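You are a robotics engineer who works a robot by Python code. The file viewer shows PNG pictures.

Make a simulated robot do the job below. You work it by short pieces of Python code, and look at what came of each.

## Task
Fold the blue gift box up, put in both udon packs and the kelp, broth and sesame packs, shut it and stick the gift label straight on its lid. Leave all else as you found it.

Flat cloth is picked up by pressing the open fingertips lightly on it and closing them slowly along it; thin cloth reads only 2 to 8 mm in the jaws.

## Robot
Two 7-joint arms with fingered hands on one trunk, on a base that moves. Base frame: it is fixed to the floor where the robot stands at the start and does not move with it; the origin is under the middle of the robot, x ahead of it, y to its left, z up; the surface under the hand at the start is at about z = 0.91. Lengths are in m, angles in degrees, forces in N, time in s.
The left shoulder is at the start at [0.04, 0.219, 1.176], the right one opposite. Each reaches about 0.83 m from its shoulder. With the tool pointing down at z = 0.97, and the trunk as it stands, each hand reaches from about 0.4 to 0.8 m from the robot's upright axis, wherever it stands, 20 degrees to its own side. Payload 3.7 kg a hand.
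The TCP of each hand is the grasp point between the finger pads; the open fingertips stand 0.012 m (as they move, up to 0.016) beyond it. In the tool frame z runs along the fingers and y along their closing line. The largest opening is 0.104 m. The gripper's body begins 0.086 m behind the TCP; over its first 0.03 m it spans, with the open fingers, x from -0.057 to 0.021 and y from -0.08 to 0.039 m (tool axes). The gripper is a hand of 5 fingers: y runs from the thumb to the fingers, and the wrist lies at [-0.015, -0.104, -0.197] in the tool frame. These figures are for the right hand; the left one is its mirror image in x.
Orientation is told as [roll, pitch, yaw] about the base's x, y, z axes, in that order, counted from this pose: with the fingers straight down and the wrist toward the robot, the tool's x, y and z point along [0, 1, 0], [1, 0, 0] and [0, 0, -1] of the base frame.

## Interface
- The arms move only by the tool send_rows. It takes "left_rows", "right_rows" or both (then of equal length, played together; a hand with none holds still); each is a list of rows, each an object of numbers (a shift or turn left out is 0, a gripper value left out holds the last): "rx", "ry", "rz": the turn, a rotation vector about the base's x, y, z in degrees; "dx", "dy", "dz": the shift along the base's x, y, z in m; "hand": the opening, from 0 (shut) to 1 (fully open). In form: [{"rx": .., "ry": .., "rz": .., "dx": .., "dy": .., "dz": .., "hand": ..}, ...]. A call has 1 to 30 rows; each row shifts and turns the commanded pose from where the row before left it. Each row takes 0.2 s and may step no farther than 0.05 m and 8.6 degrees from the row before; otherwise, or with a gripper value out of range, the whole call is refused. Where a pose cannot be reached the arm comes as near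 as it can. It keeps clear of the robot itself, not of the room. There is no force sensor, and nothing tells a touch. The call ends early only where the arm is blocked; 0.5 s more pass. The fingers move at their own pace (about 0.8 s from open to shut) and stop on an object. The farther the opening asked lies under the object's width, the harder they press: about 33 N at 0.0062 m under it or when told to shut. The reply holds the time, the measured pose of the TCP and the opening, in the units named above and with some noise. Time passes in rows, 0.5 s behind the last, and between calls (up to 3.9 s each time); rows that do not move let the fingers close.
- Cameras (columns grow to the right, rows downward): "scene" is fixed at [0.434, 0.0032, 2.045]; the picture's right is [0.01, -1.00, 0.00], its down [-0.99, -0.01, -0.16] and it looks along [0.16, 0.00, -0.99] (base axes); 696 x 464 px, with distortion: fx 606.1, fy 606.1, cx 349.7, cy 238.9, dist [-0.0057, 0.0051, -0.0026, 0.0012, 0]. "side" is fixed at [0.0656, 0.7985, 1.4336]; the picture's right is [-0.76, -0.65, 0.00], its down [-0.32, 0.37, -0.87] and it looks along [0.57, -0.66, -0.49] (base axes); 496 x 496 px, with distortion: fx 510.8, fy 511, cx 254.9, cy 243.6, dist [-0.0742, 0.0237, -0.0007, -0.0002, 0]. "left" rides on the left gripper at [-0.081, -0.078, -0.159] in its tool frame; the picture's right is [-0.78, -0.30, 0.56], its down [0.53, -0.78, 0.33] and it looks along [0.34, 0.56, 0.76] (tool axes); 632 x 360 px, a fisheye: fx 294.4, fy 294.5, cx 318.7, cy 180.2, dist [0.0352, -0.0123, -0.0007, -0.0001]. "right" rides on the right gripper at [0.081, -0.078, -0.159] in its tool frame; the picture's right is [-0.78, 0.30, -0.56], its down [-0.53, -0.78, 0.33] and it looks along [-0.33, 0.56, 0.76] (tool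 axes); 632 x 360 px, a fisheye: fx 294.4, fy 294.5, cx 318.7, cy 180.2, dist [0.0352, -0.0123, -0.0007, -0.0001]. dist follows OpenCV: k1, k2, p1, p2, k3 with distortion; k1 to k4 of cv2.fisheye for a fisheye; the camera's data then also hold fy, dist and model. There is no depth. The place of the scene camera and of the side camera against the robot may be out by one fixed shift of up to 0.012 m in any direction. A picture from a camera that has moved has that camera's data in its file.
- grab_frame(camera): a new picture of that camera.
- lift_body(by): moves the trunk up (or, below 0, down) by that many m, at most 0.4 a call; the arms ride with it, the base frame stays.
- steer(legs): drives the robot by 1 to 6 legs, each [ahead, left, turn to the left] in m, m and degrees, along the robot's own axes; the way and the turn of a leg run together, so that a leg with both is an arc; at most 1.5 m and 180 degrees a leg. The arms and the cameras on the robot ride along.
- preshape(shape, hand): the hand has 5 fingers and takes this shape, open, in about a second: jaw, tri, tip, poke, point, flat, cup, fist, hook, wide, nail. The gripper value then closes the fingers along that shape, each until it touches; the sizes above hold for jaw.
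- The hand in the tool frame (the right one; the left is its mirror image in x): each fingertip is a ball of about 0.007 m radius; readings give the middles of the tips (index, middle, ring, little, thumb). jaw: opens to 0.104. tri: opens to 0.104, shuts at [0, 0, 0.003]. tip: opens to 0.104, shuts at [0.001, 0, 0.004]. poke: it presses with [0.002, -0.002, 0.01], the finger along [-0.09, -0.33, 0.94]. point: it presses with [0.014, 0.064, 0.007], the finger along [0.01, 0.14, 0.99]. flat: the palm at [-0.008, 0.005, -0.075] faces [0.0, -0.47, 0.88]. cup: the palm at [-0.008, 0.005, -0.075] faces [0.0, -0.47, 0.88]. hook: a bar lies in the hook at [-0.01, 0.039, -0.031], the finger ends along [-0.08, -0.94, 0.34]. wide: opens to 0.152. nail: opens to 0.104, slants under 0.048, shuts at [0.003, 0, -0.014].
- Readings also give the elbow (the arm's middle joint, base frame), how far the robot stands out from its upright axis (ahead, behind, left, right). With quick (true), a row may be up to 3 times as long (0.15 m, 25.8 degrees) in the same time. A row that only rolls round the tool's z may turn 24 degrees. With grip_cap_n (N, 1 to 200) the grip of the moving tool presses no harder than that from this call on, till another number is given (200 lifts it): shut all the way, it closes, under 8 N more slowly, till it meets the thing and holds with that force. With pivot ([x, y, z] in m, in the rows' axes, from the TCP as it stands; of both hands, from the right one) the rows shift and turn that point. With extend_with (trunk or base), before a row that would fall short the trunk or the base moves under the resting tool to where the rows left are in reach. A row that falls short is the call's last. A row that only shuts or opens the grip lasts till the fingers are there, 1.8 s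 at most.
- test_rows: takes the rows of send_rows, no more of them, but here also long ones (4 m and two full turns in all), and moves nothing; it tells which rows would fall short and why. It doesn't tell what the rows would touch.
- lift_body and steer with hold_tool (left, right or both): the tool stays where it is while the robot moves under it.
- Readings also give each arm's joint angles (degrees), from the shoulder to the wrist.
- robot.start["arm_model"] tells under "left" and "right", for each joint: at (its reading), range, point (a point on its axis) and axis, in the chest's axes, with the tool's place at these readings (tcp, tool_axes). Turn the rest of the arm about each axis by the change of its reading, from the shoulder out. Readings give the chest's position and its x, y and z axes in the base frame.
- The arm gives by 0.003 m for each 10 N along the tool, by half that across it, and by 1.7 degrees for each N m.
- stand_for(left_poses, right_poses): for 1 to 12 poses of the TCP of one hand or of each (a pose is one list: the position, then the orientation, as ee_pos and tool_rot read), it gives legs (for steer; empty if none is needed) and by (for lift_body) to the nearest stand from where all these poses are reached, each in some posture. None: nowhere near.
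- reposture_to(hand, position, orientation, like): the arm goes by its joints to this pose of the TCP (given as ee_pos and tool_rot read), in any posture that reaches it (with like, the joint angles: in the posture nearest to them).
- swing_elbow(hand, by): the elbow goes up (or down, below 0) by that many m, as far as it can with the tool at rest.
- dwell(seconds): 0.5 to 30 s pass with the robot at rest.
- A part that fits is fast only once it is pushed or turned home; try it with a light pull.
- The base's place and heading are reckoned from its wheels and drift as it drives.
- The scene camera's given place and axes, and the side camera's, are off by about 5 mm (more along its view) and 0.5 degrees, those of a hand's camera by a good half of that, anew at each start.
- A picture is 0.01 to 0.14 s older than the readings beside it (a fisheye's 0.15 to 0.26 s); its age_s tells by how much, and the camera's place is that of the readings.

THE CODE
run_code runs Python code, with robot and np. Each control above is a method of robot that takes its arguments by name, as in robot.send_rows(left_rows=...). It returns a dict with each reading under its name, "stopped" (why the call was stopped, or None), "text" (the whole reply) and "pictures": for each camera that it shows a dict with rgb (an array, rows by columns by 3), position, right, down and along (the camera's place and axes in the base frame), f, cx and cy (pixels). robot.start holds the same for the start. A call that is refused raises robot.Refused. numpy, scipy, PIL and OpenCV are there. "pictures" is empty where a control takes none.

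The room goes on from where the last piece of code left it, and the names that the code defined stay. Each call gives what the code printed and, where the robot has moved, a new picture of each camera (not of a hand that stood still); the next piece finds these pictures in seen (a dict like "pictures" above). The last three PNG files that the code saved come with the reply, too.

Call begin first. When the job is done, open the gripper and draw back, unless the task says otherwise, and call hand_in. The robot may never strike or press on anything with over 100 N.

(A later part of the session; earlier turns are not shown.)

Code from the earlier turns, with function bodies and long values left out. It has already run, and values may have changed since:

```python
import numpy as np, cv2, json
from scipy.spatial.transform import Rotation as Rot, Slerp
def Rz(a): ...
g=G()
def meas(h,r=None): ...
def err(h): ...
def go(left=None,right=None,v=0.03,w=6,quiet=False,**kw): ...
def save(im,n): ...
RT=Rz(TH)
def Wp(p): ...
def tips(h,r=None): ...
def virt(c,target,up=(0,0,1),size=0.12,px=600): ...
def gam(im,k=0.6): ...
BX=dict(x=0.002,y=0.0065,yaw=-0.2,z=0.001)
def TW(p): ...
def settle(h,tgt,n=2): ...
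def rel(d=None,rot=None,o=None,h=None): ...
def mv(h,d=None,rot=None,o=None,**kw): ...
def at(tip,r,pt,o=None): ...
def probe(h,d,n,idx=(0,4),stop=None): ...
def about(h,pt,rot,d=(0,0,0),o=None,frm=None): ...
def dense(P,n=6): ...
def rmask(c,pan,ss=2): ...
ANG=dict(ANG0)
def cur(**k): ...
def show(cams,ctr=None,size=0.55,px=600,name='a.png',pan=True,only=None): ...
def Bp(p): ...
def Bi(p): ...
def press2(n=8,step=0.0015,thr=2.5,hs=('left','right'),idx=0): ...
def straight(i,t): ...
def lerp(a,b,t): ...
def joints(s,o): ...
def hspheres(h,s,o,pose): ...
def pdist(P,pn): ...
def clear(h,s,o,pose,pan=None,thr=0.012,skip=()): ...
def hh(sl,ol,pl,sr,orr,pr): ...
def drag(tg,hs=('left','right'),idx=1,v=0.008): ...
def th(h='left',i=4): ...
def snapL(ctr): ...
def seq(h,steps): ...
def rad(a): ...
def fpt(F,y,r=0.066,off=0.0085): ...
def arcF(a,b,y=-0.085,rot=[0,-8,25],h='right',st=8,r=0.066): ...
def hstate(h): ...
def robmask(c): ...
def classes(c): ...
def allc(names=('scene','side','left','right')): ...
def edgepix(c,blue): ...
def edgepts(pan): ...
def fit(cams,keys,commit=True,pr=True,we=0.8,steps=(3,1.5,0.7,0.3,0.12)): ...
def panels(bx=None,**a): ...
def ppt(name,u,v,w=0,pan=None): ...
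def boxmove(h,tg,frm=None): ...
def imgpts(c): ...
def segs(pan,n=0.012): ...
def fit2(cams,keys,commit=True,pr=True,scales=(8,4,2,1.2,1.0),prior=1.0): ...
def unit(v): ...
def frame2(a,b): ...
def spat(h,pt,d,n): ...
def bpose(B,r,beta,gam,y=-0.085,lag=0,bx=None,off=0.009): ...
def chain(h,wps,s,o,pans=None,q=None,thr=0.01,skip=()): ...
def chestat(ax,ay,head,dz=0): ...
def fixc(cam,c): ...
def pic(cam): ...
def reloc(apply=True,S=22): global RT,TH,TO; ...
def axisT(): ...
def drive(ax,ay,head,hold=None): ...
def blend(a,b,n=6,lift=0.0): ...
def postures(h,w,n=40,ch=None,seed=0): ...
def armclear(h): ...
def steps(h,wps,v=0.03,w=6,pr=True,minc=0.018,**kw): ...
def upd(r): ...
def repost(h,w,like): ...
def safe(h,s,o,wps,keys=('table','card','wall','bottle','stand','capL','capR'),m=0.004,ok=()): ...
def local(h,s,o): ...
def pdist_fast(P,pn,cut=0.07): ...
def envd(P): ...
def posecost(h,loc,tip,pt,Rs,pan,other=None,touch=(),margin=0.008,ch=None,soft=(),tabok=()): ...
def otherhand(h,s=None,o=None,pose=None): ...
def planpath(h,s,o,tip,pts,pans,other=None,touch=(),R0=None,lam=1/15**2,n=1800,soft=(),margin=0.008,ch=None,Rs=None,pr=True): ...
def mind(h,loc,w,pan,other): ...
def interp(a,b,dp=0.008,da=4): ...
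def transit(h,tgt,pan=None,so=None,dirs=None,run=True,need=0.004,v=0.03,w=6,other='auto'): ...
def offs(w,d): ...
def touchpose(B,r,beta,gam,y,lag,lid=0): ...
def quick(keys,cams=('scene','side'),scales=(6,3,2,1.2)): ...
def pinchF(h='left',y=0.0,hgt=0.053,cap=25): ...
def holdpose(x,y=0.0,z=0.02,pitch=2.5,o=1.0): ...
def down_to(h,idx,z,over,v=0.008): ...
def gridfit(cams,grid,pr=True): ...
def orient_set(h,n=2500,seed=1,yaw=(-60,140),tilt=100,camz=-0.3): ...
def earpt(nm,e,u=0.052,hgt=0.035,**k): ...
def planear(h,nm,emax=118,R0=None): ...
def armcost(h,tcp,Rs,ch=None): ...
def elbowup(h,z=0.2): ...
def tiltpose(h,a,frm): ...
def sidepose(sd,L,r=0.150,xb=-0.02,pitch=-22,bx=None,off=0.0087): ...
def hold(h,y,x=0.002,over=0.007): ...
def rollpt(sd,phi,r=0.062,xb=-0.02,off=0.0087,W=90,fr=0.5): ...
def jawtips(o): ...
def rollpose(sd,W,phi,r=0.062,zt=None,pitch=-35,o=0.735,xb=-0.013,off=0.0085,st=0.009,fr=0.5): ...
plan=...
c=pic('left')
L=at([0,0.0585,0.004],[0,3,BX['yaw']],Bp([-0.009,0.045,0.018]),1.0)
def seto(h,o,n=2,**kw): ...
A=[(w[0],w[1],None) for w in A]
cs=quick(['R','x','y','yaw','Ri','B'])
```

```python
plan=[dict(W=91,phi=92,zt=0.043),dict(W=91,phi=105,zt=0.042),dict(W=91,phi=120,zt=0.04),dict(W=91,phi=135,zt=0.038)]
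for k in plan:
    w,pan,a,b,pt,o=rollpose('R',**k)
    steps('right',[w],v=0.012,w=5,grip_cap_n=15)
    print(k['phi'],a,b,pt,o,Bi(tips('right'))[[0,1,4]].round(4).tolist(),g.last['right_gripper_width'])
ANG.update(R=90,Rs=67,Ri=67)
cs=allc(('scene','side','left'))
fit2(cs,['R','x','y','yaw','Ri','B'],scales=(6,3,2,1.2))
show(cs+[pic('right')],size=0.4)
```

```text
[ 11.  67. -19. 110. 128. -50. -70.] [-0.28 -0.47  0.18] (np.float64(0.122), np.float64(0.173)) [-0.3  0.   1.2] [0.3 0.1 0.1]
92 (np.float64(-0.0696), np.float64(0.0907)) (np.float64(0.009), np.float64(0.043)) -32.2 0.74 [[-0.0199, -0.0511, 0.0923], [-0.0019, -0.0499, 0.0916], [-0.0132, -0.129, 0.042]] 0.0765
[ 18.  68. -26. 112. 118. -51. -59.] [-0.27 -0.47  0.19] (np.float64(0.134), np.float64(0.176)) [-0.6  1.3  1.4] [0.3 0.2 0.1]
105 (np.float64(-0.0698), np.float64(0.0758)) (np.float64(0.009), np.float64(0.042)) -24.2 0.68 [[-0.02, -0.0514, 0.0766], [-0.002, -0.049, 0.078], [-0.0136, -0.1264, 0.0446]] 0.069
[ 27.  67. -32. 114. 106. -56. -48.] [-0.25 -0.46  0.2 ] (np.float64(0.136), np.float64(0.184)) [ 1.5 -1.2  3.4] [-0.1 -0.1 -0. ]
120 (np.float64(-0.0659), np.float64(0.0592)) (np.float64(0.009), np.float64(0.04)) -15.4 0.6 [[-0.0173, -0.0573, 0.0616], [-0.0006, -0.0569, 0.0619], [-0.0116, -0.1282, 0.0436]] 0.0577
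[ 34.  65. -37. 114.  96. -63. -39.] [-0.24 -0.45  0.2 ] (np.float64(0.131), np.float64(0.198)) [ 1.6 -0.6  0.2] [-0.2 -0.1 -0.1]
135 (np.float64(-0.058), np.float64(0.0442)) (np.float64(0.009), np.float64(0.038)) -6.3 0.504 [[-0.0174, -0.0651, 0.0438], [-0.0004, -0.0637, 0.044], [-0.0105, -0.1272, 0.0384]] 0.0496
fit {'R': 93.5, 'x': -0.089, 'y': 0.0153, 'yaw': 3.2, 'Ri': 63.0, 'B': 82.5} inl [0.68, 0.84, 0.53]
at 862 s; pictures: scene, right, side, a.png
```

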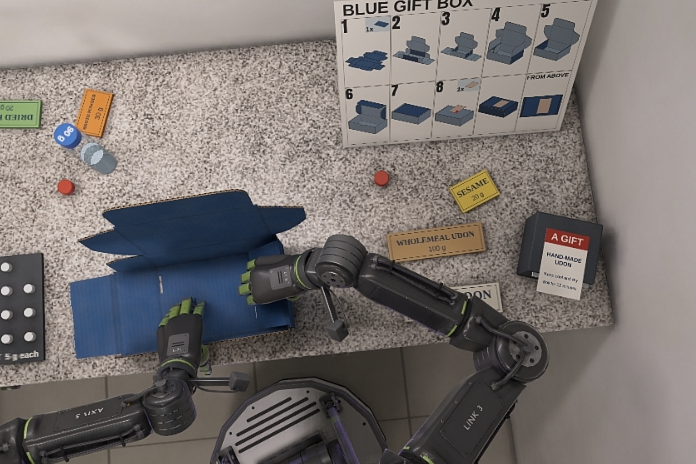

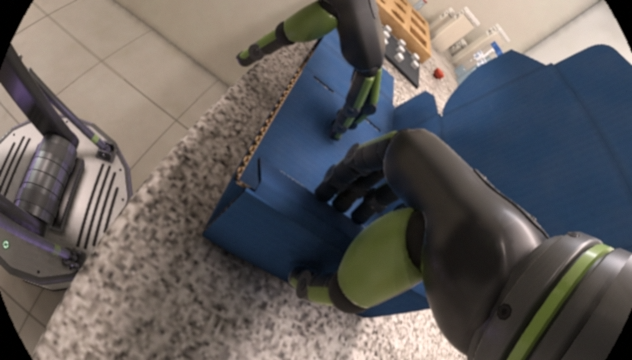

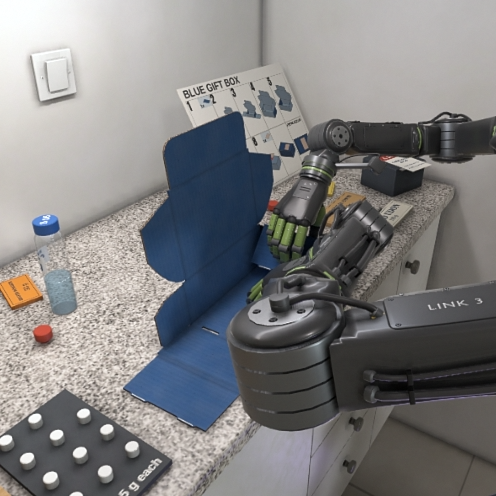

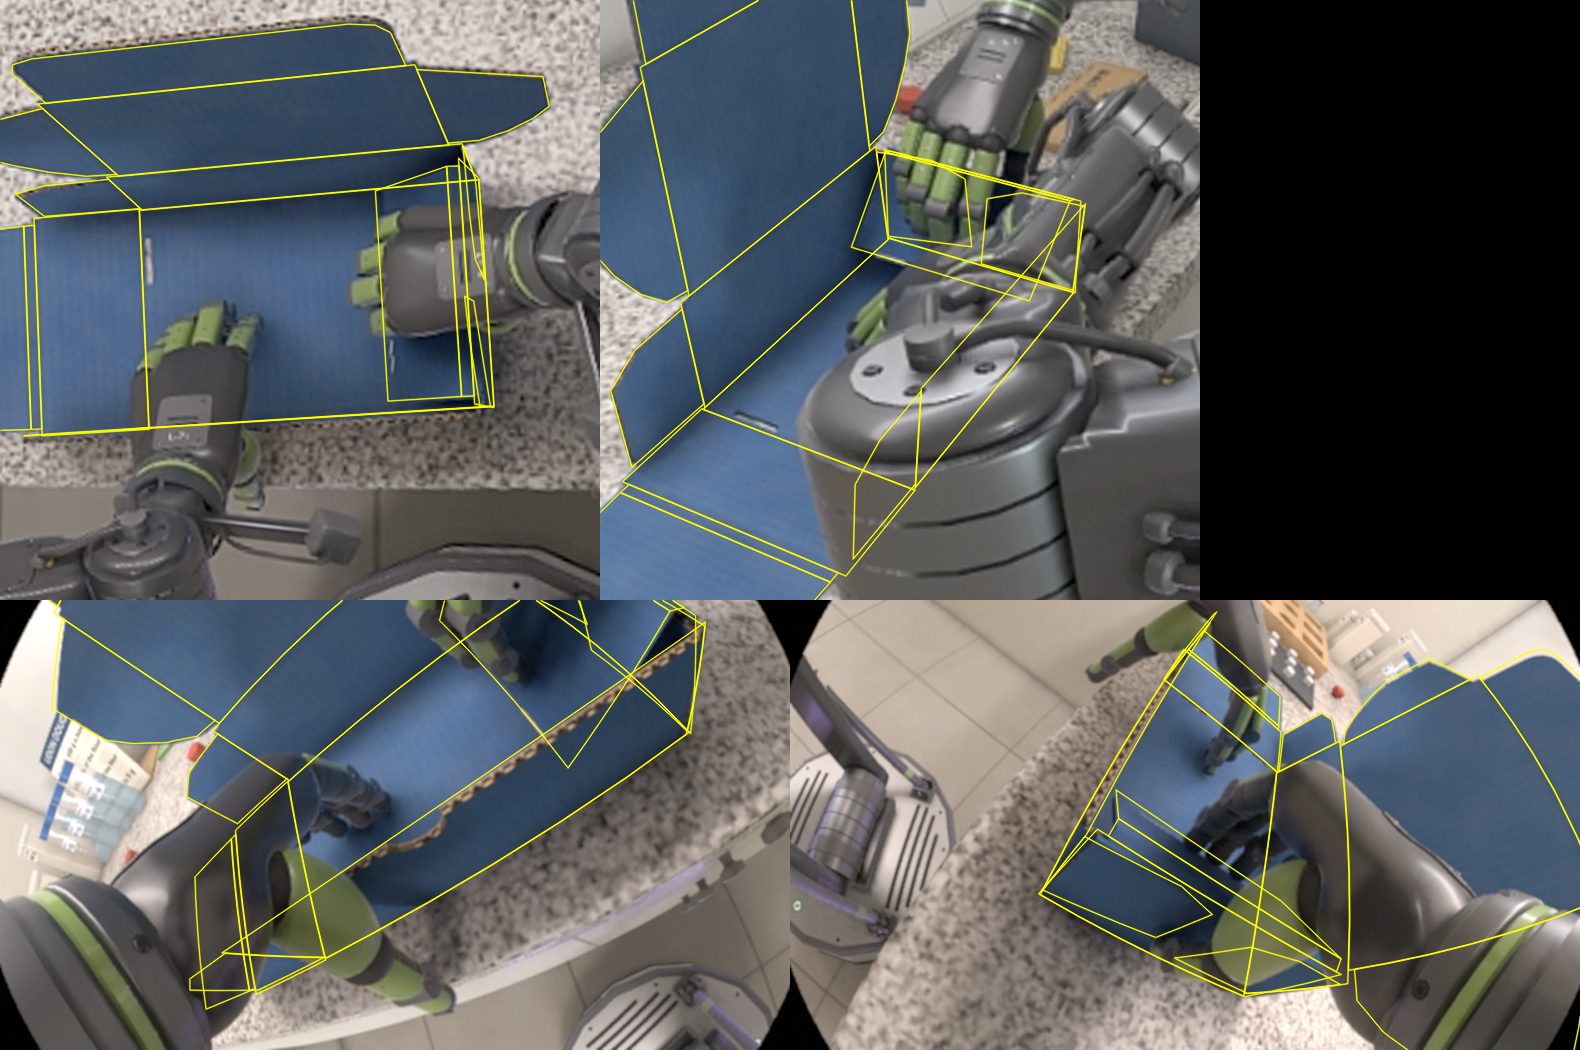

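```python
plan=[dict(W=91,phi=150,zt=0.032),dict(W=91,phi=165,zt=0.028,r=0.057)]
for k in plan:
    w,pan,a,b,pt,o=rollpose('R',**k)
    steps('right',[w],v=0.008,w=4)
    print(k['phi'],a,b,pt,o,Bi(tips('right'))[[0,1,4]].round(4).tolist(),g.last['right_gripper_width'])
ANG.update(R=91,Rs=82,Ri=82)
cs=allc(('scene','side','left'))
fit2(cs,['x','y','yaw','Ri','B'],scales=(6,3,2,1.2))
show(cs+[pic('right')],size=0.4)
```

```text
[ 37.  63. -39. 114.  91. -67. -35.] [-0.23 -0.44  0.2 ] (np.float64(0.127), np.float64(0.206)) [ 0.4 -0.4  1.6] [-0.1 -0.   0.1]
150 (np.float64(-0.0466), np.float64(0.0318)) (np.float64(0.009), np.float64(0.032)) -0.8 0.392 [[-0.0185, -0.075, 0.0347], [-0.0017, -0.0747, 0.033], [-0.0127, -0.1271, 0.0346]] 0.0409
[ 36.  64. -39. 114.  92. -67. -36.] [-0.24 -0.44  0.2 ] (np.float64(0.13), np.float64(0.202)) [0.4 0.5 3.2] [-0.3 -0.   0.1]
165 (np.float64(-0.0314), np.float64(0.0276)) (np.float64(0.009), np.float64(0.028)) -0.9 0.244 [[-0.0181, -0.0846, 0.0306], [-0.0014, -0.0852, 0.0321], [-0.0122, -0.1266, 0.0339]] 0.0326
fit {'x': -0.0885, 'y': 0.0152, 'yaw': 3.3, 'Ri': 82.6, 'B': 82.9} inl [0.68, 0.86, 0.47]
at 864 s; pictures: scene, right, side, a.png
```

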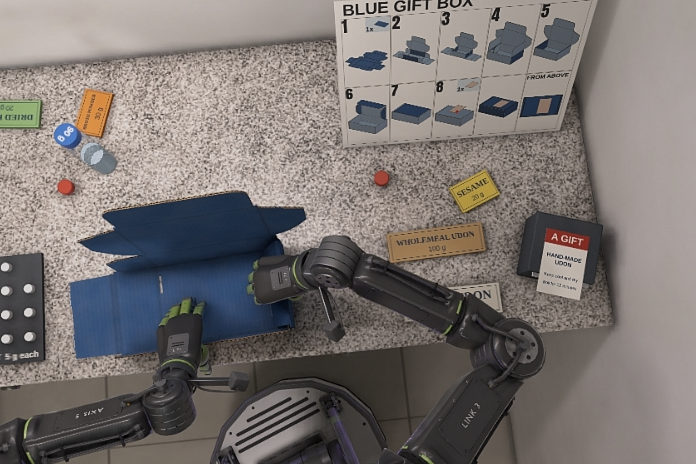

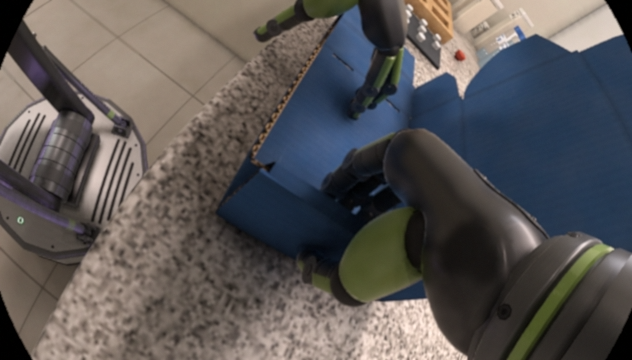

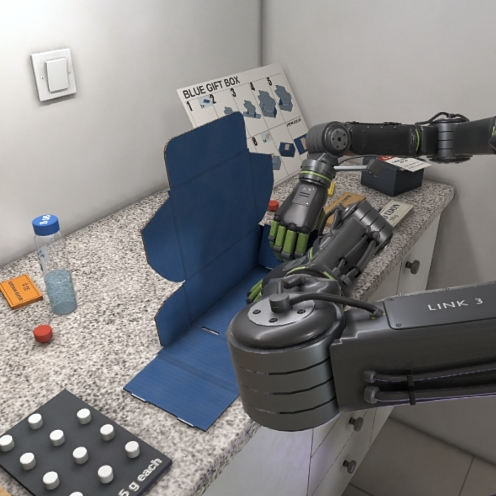

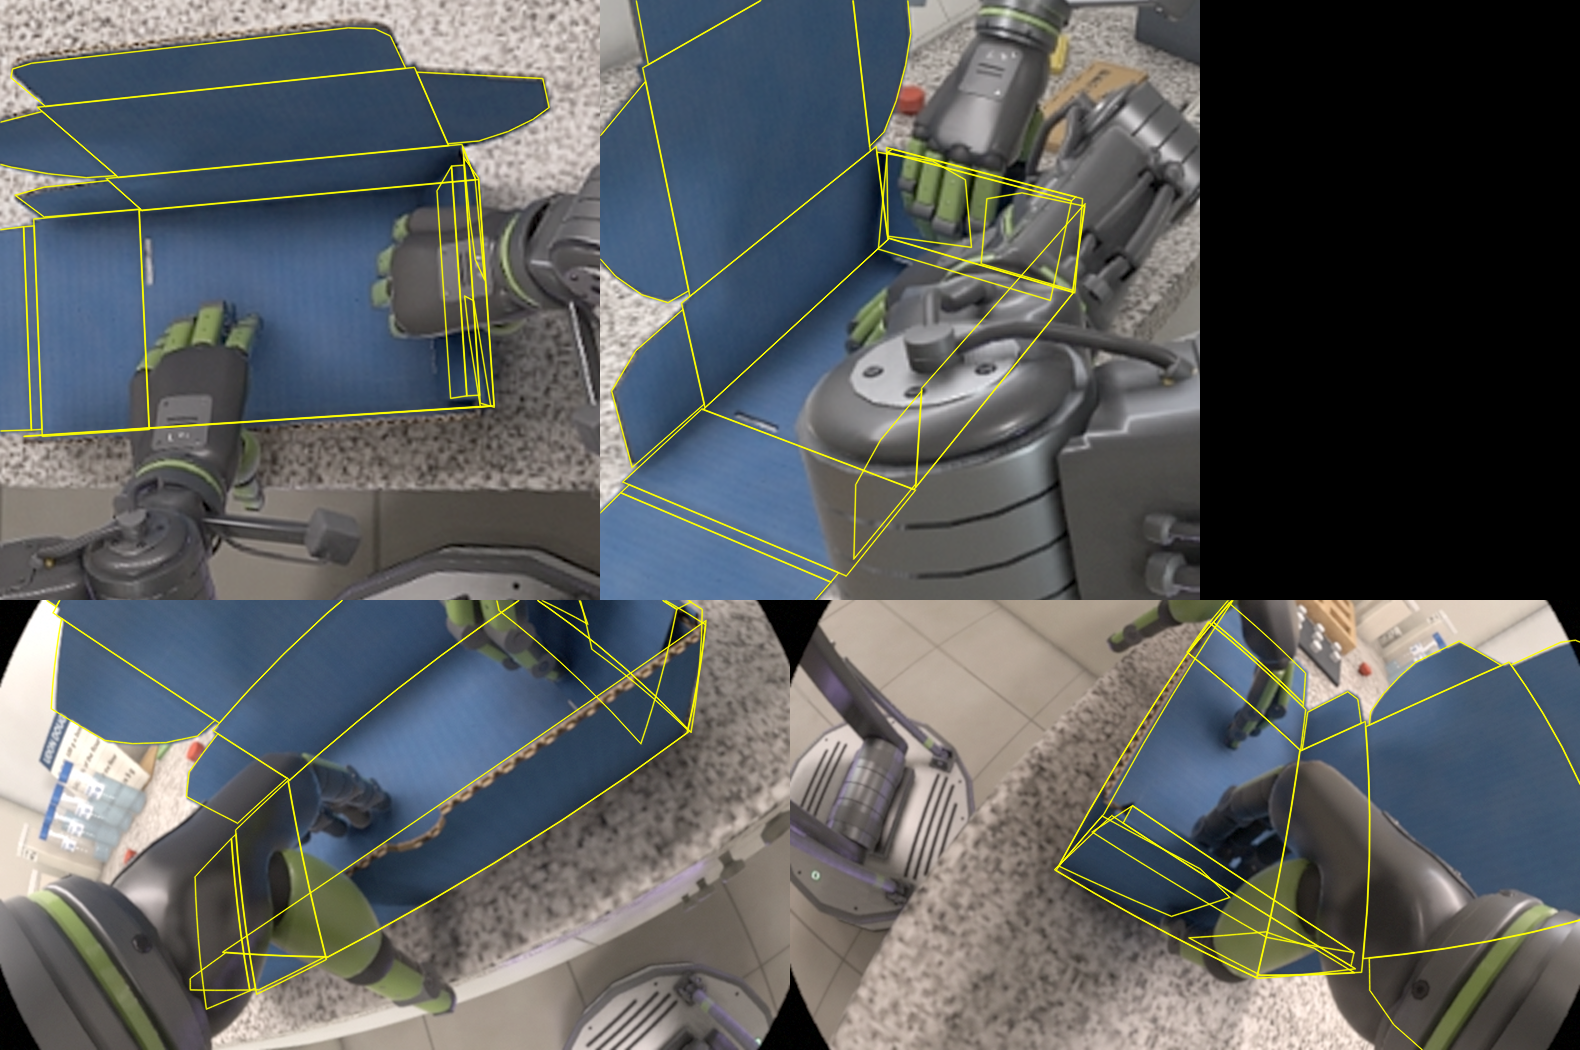

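```python
w,pan,a,b,pt,o=rollpose('R',W=91,phi=179,zt=0.024,r=0.056)
print(a,b,pt,o)
steps('right',[(w[0],w[1],0.06)],v=0.004,w=4,grip_cap_n=25)
print(Bi(tips('right'))[[0,1,2,4]].round(4).tolist(),g.last['right_gripper_width'])
for i in range(2):
    r=upd(robot.dwell(seconds=1));print(Bi(tips('right'))[[0,1,2,4]].round(4).tolist(),g.last['right_gripper_width'])
ANG.update(R=90,Rs=89,Ri=89)
cs=allc(('scene','side','left'))
fit2(cs,['x','y','yaw','B'],scales=(6,3,2,1.2))
show(cs+[pic('right')],size=0.4)
```

```text
(np.float64(-0.0179), np.float64(0.0239)) (np.float64(0.009), np.float64(0.024)) -2.0 0.114
[ 34.  65. -38. 114.  94. -65. -38.] [-0.24 -0.45  0.2 ] (np.float64(0.133), np.float64(0.197)) [-0.4  3.9  4.7] [-0.  -0.2  0.2]
[[-0.0199, -0.09, 0.0292], [-0.0027, -0.0902, 0.0303], [0.0135, -0.0901, 0.033], [-0.0132, -0.126, 0.0306]] 0.0273
[[-0.0198, -0.0902, 0.0292], [-0.0025, -0.0904, 0.0302], [0.0137, -0.0903, 0.033], [-0.0131, -0.1263, 0.0306]] 0.0267
[[-0.0179, -0.0909, 0.0285], [-0.0019, -0.0906, 0.0296], [0.0145, -0.0912, 0.0322], [-0.0134, -0.1259, 0.0305]] 0.0267
fit {'x': -0.0882, 'y': 0.0146, 'yaw': 3.1, 'B': 83.1} inl [0.66, 0.86, 0.46]
at 867 s; pictures: scene, right, side, a.png
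```

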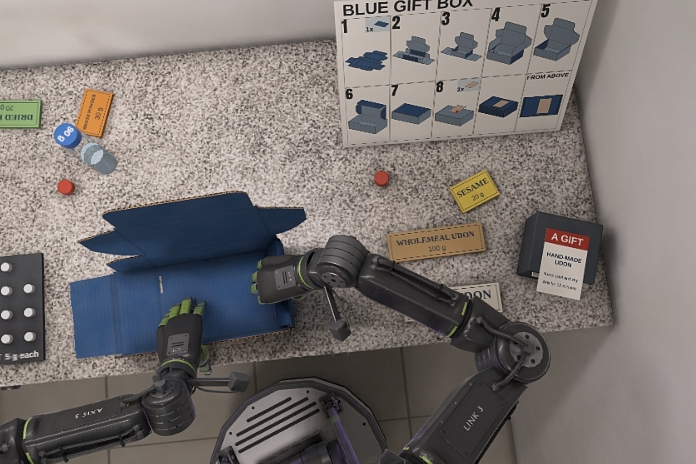

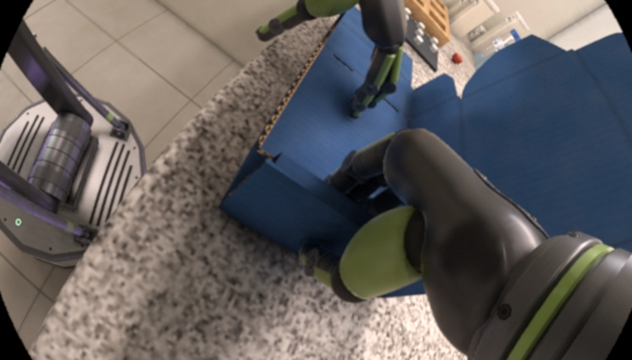

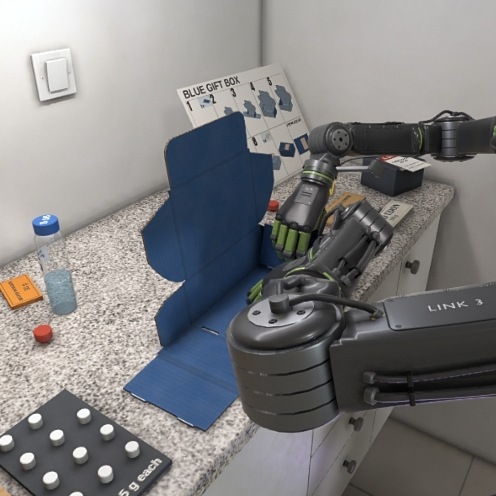

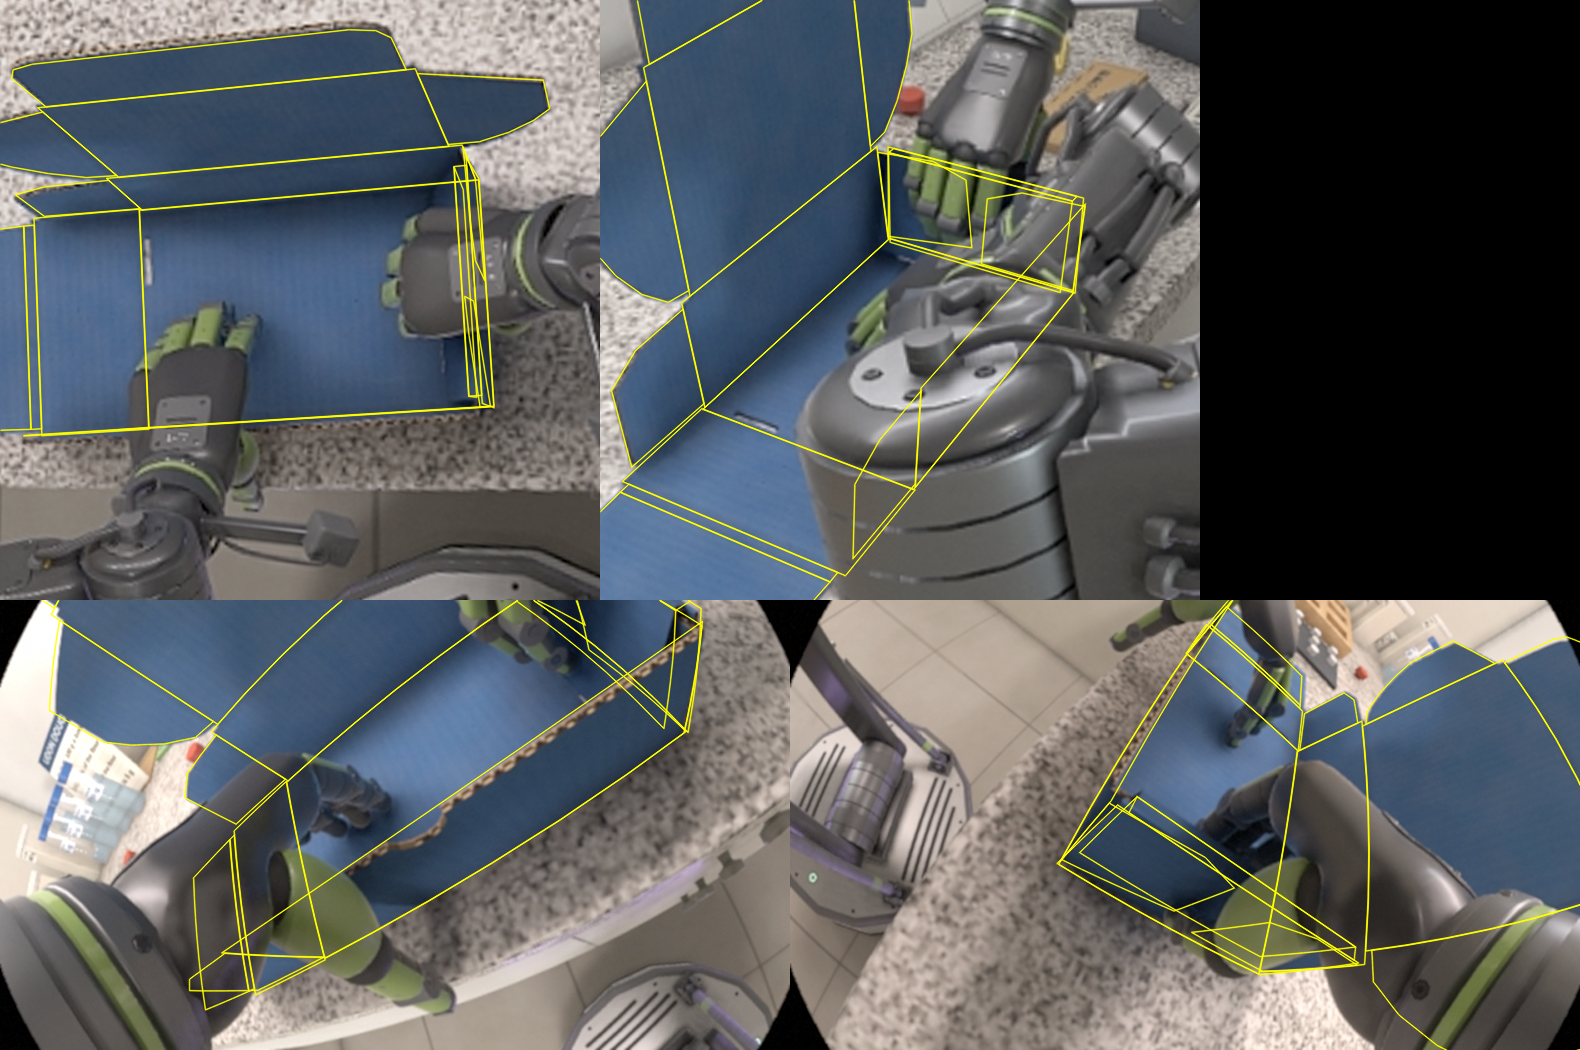

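```python
cl=pic('left');cr=pic('right');c0=pic('scene');c1=pic('side')
ctr=Bp([-0.06,-0.11,0.05])
ims=[]
for c,sz in((cl,0.14),(cr,0.12),(c0,0.16)):
    im,pf,inv=virt(c,Wp(ctr),up=(0,0,1) if c is not c0 else RT@[1,0,0],size=sz,px=640);ims.append(gam(im,0.6))
im,pf,inv=virt(c1,Wp(Bp([0.05,-0.11,0.04])),up=(0,0,1),size=0.16,px=640);ims.append(gam(im,0.6))
save(np.vstack([np.hstack(ims[:2]),np.hstack(ims[2:])]),'a.png')
print(clear('right','jaw',0.25,meas('right'),cur(Rs=82,Ri=82),thr=0.02))
print(g.last['text'])
```

```text
{'base': 'idx3:19 mid3:20', 'FR': 'th3:10 mid3:13 idx3:14', 'BR': 'th3:15', 'R': 'th3:3 th2:13 th1:16', 'Rs': 'th1:16 th2:16', 'Ri': 'idx3:-2 mid3:-2 ring3:-1'}
t: 867.4
left_ee_pos: [0.437, 0.28, 0.9254]
left_tool_rot: [0.1, 1.2, 9.7]
left_gripper_width: 0.1014
left_shape: jaw
left_fingertips: [[-0.0062, 0.0589, 0.0038], [0.0111, 0.0587, 0.0039], [0.0274, 0.0589, 0.0007], [0.0433, 0.056, -0.0174], [-0.0001, -0.0602, 0.0018]]
left_joint angles: [78.6, 13.1, -98.0, 114.4, 39.4, -82.8, 88.3]
left_elbow: [0.2387, 0.5533, 1.1555]
right_ee_pos: [0.5182, 0.1335, 0.9421]
right_tool_rot: [-0.4, -1.9, 100.0]
right_gripper_width: 0.0267
right_shape: jaw
right_fingertips: [[0.0045, 0.0207, 0.0043], [-0.0115, 0.021, 0.0033], [-0.0279, 0.0204, 0.0008], [-0.0417, 0.0185, -0.0131], [0.0001, -0.0142, 0.0011]]
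right_joint angles: [33.5, 65.5, -37.9, 114.2, 93.7, -64.5, -38.5]
right_elbow: [0.4117, -0.231, 1.1055]
trunk travel left (down, up): [-0.457, 0.014]
robot x, y, heading: [0.0651, 0.1476, 27.9]
stands out: [0.472, 0.302, 0.333, 0.58]
chest position: [0.0619, 0.151, 1.2186]
chest axes: [[0.8836, 0.4683, 0.0002], [-0.4683, 0.8836, -0.0001], [-0.0002, -0.0001, 1.0]]
at 867 s; pictures: a.png
```

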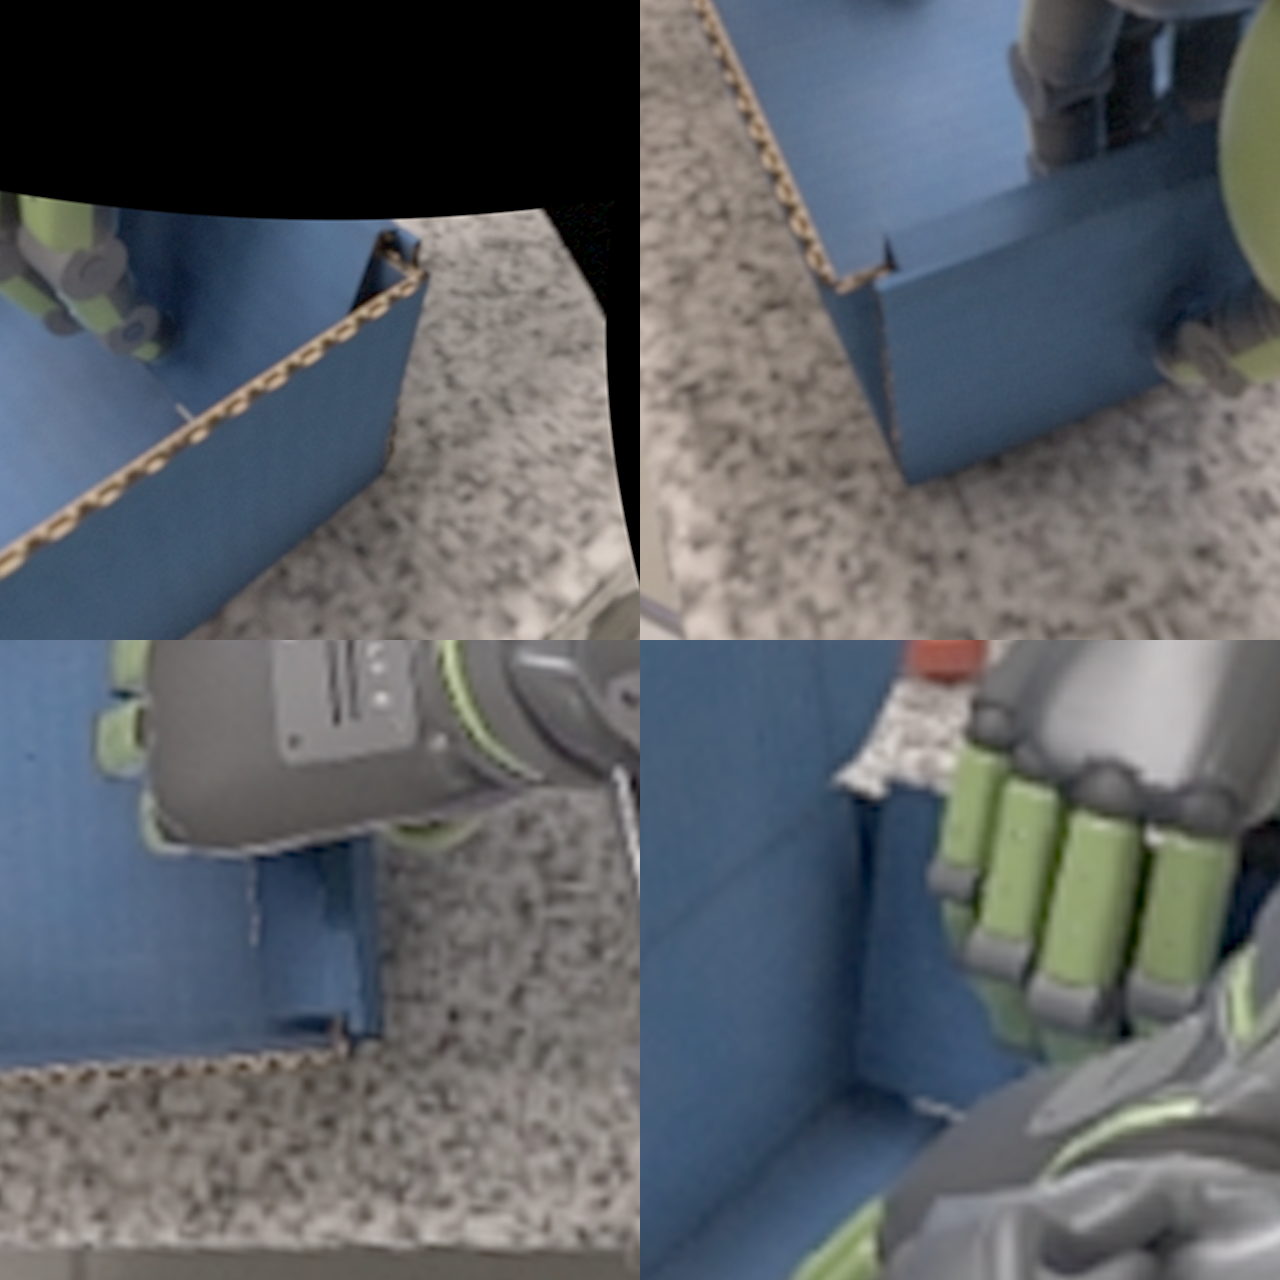

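```python
def st(h='right'):
    print(Bi(tips(h))[[0,1,2,4]].round(4).tolist(),g.last[h+'_gripper_width'],(err(h)[0]@RT).round(1),(err(h)[1]@RT).round(1))
for i in range(3):
    mv('right',[0,0,0.002],quiet=True);st()
upd(robot.dwell(seconds=1));st()
```

```text
[[-0.018, -0.0905, 0.0287], [-0.002, -0.0901, 0.0298], [0.0144, -0.0907, 0.0324], [-0.0134, -0.1254, 0.0307]] 0.0267 [-0.6  3.9  2.8] [ 0.1 -0.3  0.2]
[[-0.018, -0.0905, 0.029], [-0.002, -0.0901, 0.03], [0.0144, -0.0907, 0.0326], [-0.0134, -0.1254, 0.031]] 0.0266 [-0.6  3.9  1.1] [-0.  -0.2  0.3]
[[-0.0184, -0.0935, 0.0286], [-0.0005, -0.0926, 0.0306], [0.0154, -0.0927, 0.0324], [-0.0123, -0.127, 0.0295]] 0.0241 [ 0.5  2.1 -1. ] [-0.1 -0.1  0.1]
[[-0.0182, -0.0936, 0.0289], [-0.0003, -0.0927, 0.0309], [0.0148, -0.094, 0.0337], [-0.0122, -0.1271, 0.0298]] 0.0239 [ 0.7  1.9 -0.7] [-0.  -0.2  0.1]
at 870 s; pictures: scene, right, side
```

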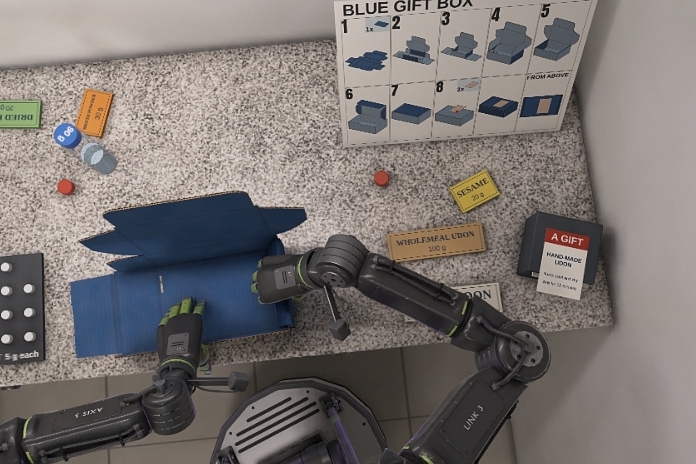

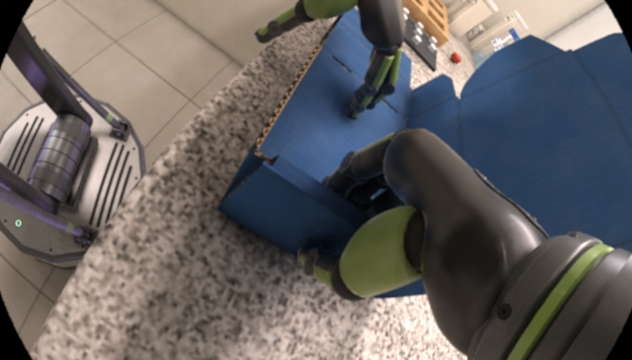

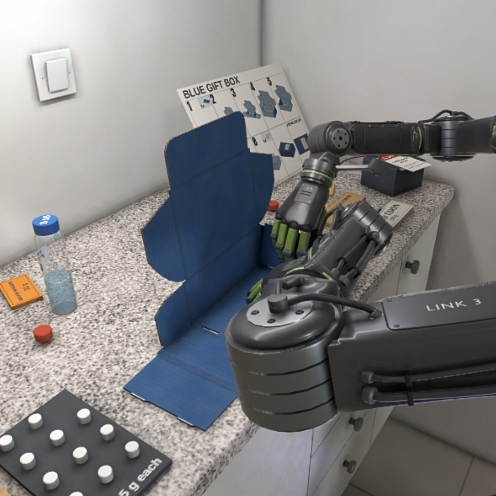

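```python
def turn(h,pt,rv,d=(0,0,0),o=None):
    p,R=g.cmd[h];Q=Rot.from_rotvec(RT@np.array(rv,float),degrees=True).as_matrix();c=Wp(pt)
    return (c+Q@(p-c)+RT@np.array(d,float),Q@R,o)
ax=Rz(BX['yaw'])@[1,0,0]
for i in range(3):
    go(right=turn('right',tips('right')[4],ax*2.0,d=[0,-0.0005,0.0003]),quiet=True);st()
upd(robot.dwell(seconds=1));st()
```

```text
[[-0.0187, -0.0948, 0.0307], [-0.0008, -0.0945, 0.0319], [0.0134, -0.0943, 0.0364], [-0.0137, -0.1276, 0.0311]] 0.0233 [ 0.1  2.  -0.4] [-0.3  0.3  0.1]
[[-0.0188, -0.0949, 0.0314], [-0.0024, -0.0947, 0.0327], [0.0133, -0.0946, 0.0373], [-0.0123, -0.1278, 0.0307]] 0.0227 [ 0.1  2.4 -1. ] [-0.4 -0.   0.3]
[[-0.0189, -0.0959, 0.0328], [-0.0025, -0.0958, 0.0341], [0.0132, -0.0958, 0.0388], [-0.0123, -0.1287, 0.0311]] 0.0226 [ 0.   2.  -0.9] [-0.4 -0.   0.3]
[[-0.0189, -0.0961, 0.0327], [-0.0025, -0.0959, 0.034], [0.0138, -0.0971, 0.0369], [-0.0128, -0.1282, 0.0309]] 0.0226 [ 0.1  1.9 -1. ] [-0.5 -0.   0.5]
at 873 s; pictures: scene, right, side
```

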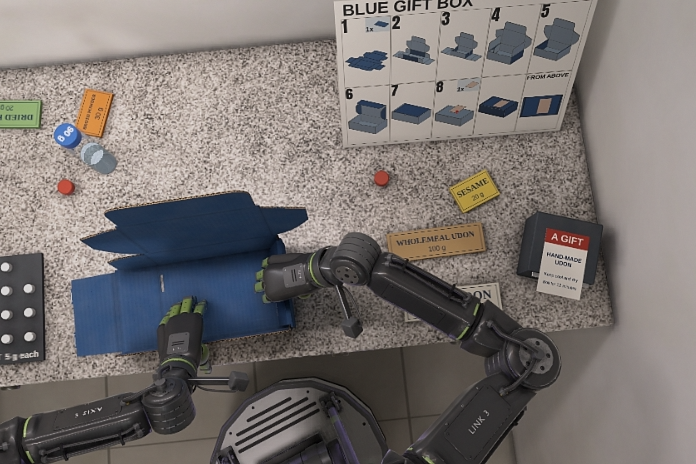

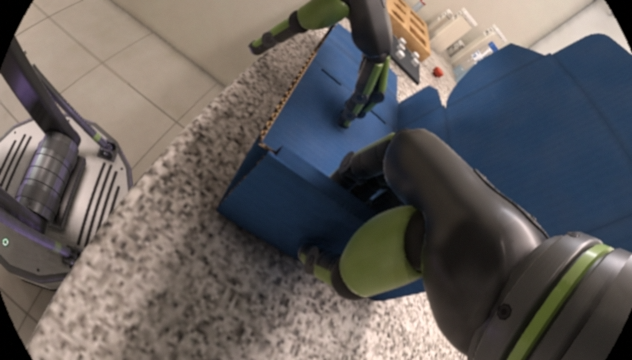

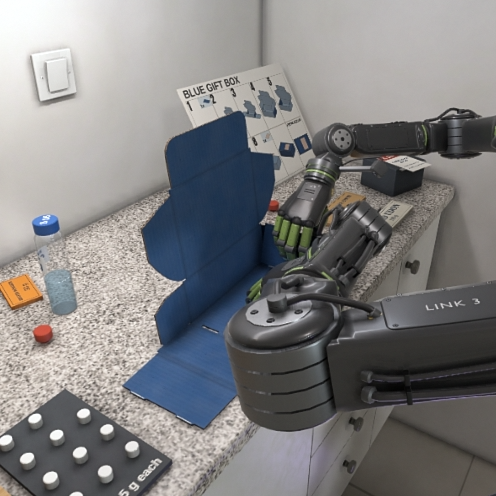

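```python
ANG.update(R=90,Rs=85,Ri=85)
cs=allc(('scene','side','left'))
fit2(cs,['x','y','yaw','B','z','roll'],scales=(6,3,2,1.2),commit=False)
fit2(cs,['x','y','yaw','B'],scales=(6,3,2,1.2));st()
def zoomR(name='a.png'):
    cl=pic('left');cr=pic('right');c0=pic('scene');c1=pic('side')
    ctr=Bp([-0.06,-0.11,0.05]);ims=[]
    for c,sz in((cl,0.14),(cr,0.12),(c0,0.16)):
        im,pf,inv=virt(c,Wp(ctr),up=(0,0,1) if c is not c0 else RT@[1,0,0],size=sz,px=640);ims.append(gam(im,0.6))
    im,pf,inv=virt(c1,Wp(Bp([0.05,-0.11,0.04])),up=(0,0,1),size=0.16,px=640);ims.append(gam(im,0.6))
    save(np.vstack([np.hstack(ims[:2]),np.hstack(ims[2:])]),name)
zoomR()
```

```text
fit {'x': -0.0884, 'y': 0.0129, 'yaw': 2.6, 'B': 82.8, 'z': 0.0007, 'roll': 0.4} inl [0.67, 0.82, 0.42]
fit {'x': -0.0886, 'y': 0.0121, 'yaw': 2.4, 'B': 82.7} inl [0.67, 0.84, 0.41]
[[-0.0172, -0.0939, 0.0327], [-0.0008, -0.0935, 0.034], [0.0155, -0.0945, 0.0369], [-0.0107, -0.1259, 0.0309]] 0.0226 [ 0.1  1.9 -1. ] [-0.5 -0.   0.5]
at 873 s; pictures: a.png
```

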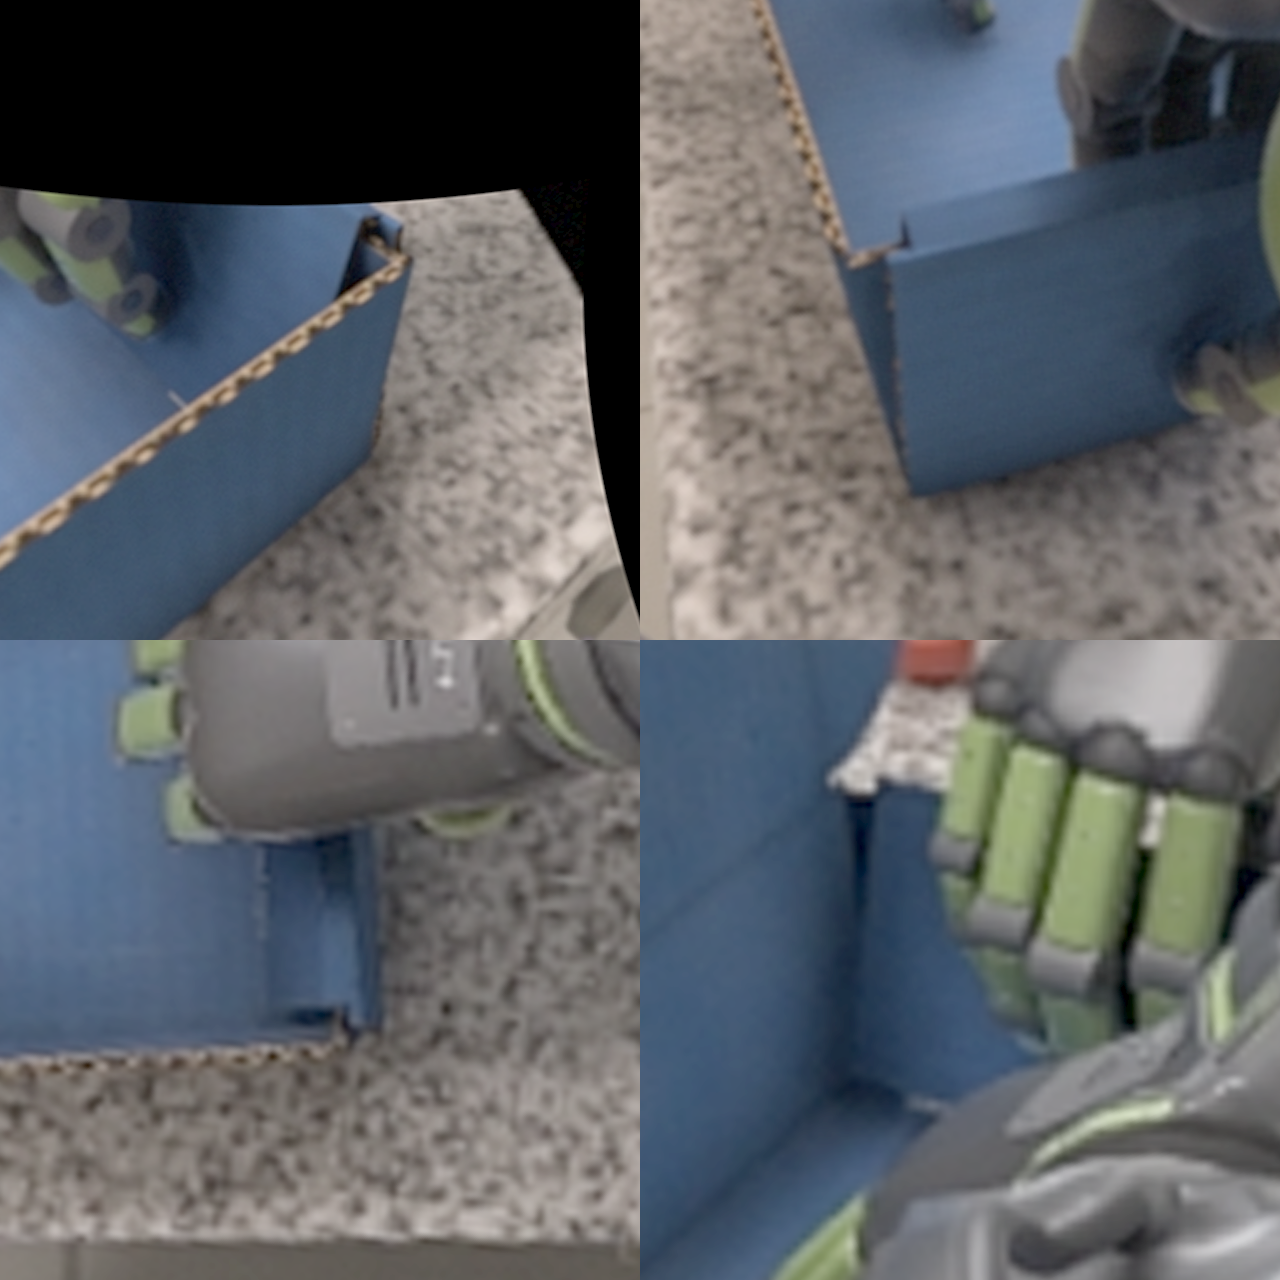

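```python
seto('right',0.0,n=3,grip_cap_n=200);st()
for i in range(2):
    upd(robot.dwell(seconds=1));st()
print(np.round(g.last['right_fingertips'],4))
```

```text
[[-0.0125, -0.0945, 0.0332], [-0.0009, -0.095, 0.0345], [0.016, -0.0944, 0.0367], [-0.0111, -0.1251, 0.0306]] 0.0194 [-0.3  2.6 -1.3] [-0.4  0.1  0.7]
[[-0.0125, -0.0945, 0.0332], [-0.0009, -0.095, 0.0345], [0.016, -0.0944, 0.0367], [-0.011, -0.1251, 0.0306]] 0.0194 [-0.3  2.6 -1.3] [-0.4  0.1  0.8]
[[-0.0126, -0.0945, 0.0334], [-0.0009, -0.095, 0.0347], [0.016, -0.0944, 0.0369], [-0.0106, -0.1254, 0.0302]] 0.0192 [-0.4  2.6 -1.2] [-0.3 -0.   0.6]
[[ 0.0007  0.0174  0.0034]
 [-0.0109  0.0168  0.002 ]
 [-0.0278  0.0172 -0.0002]
 [-0.0431  0.0145 -0.0123]
 [-0.0005 -0.0137  0.0024]]
at 876 s; pictures: scene, right, side
```

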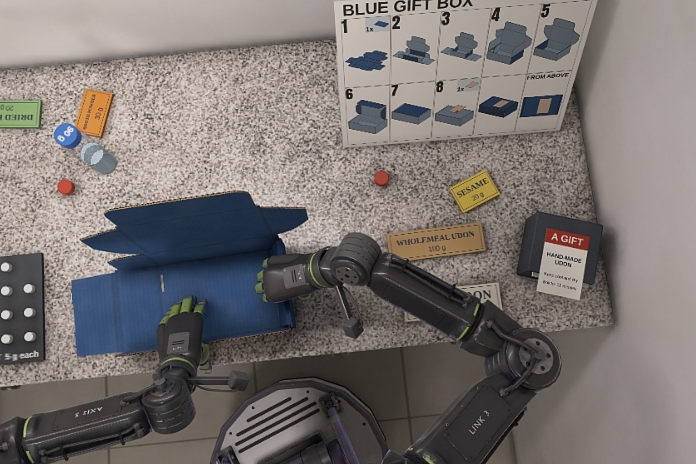

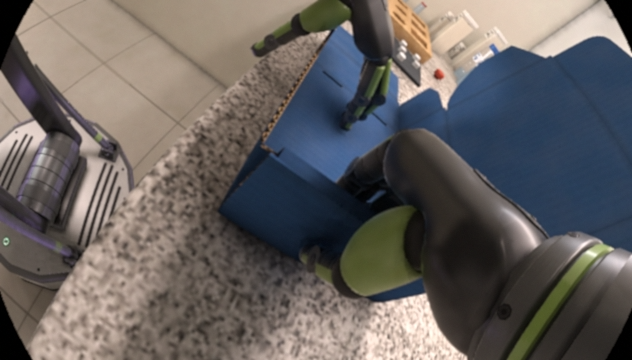

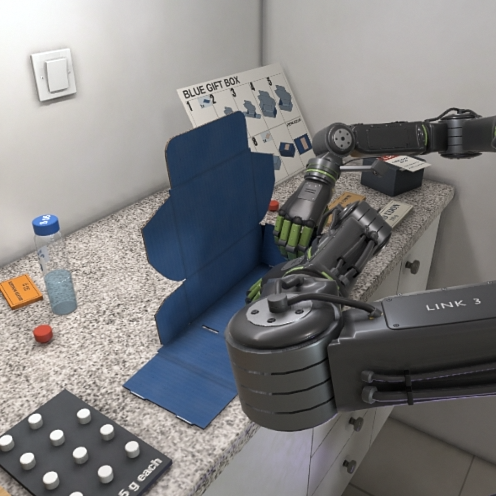

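```python
def avgpic(cam,n=4):
    cs=[pic(cam) for i in range(n)];c=dict(cs[-1]);c['rgb']=np.mean([x['rgb'].astype(float) for x in cs],0).round().astype(np.uint8);return c
cl=avgpic('left');cr=avgpic('right');c0=avgpic('scene');c1=avgpic('side')
ctr=Bp([-0.073,-0.114,0.074]);rows=[]
for ov in (0,1):
    ims=[]
    for c in (cl,cr,c0):
        im,pf,inv=virt(c,Wp(ctr),up=(0,0,1) if c is not c0 else RT@[1,0,0],size=0.05,px=520);im=gam(im,0.55)
        if ov:
            for rs,col in((60,(255,0,0)),(90,(255,255,0)),(120,(0,255,0))):
                pan=cur(R=92,Rs=rs,Ri=166-rs,F=87)
                P=[ppt('R',0.05,-0.078,0,pan),ppt('R',0.079,-0.078,0,pan),ppt('Rs',0,-0.073,0,pan),ppt('Ri',0,-0.073,0,pan),ppt('Ri',0.03,-0.072,0,pan)]
                cv2.polylines(im,[np.round(pf(TW(np.array(P)))*8).astype(np.int32)],False,col,1,cv2.LINE_AA,3)
        ims.append(im)
    rows.append(np.hstack(ims))
save(np.vstack(rows),'a.png');print(Bi(np.array(P)).round(4))
```

```text
[[-0.078  -0.1188  0.051 ]
 [-0.078  -0.1177  0.08  ]
 [-0.073  -0.1177  0.08  ]
 [-0.073  -0.111   0.0757]
 [-0.072  -0.1047  0.0464]]
at 876 s; pictures: a.png
```

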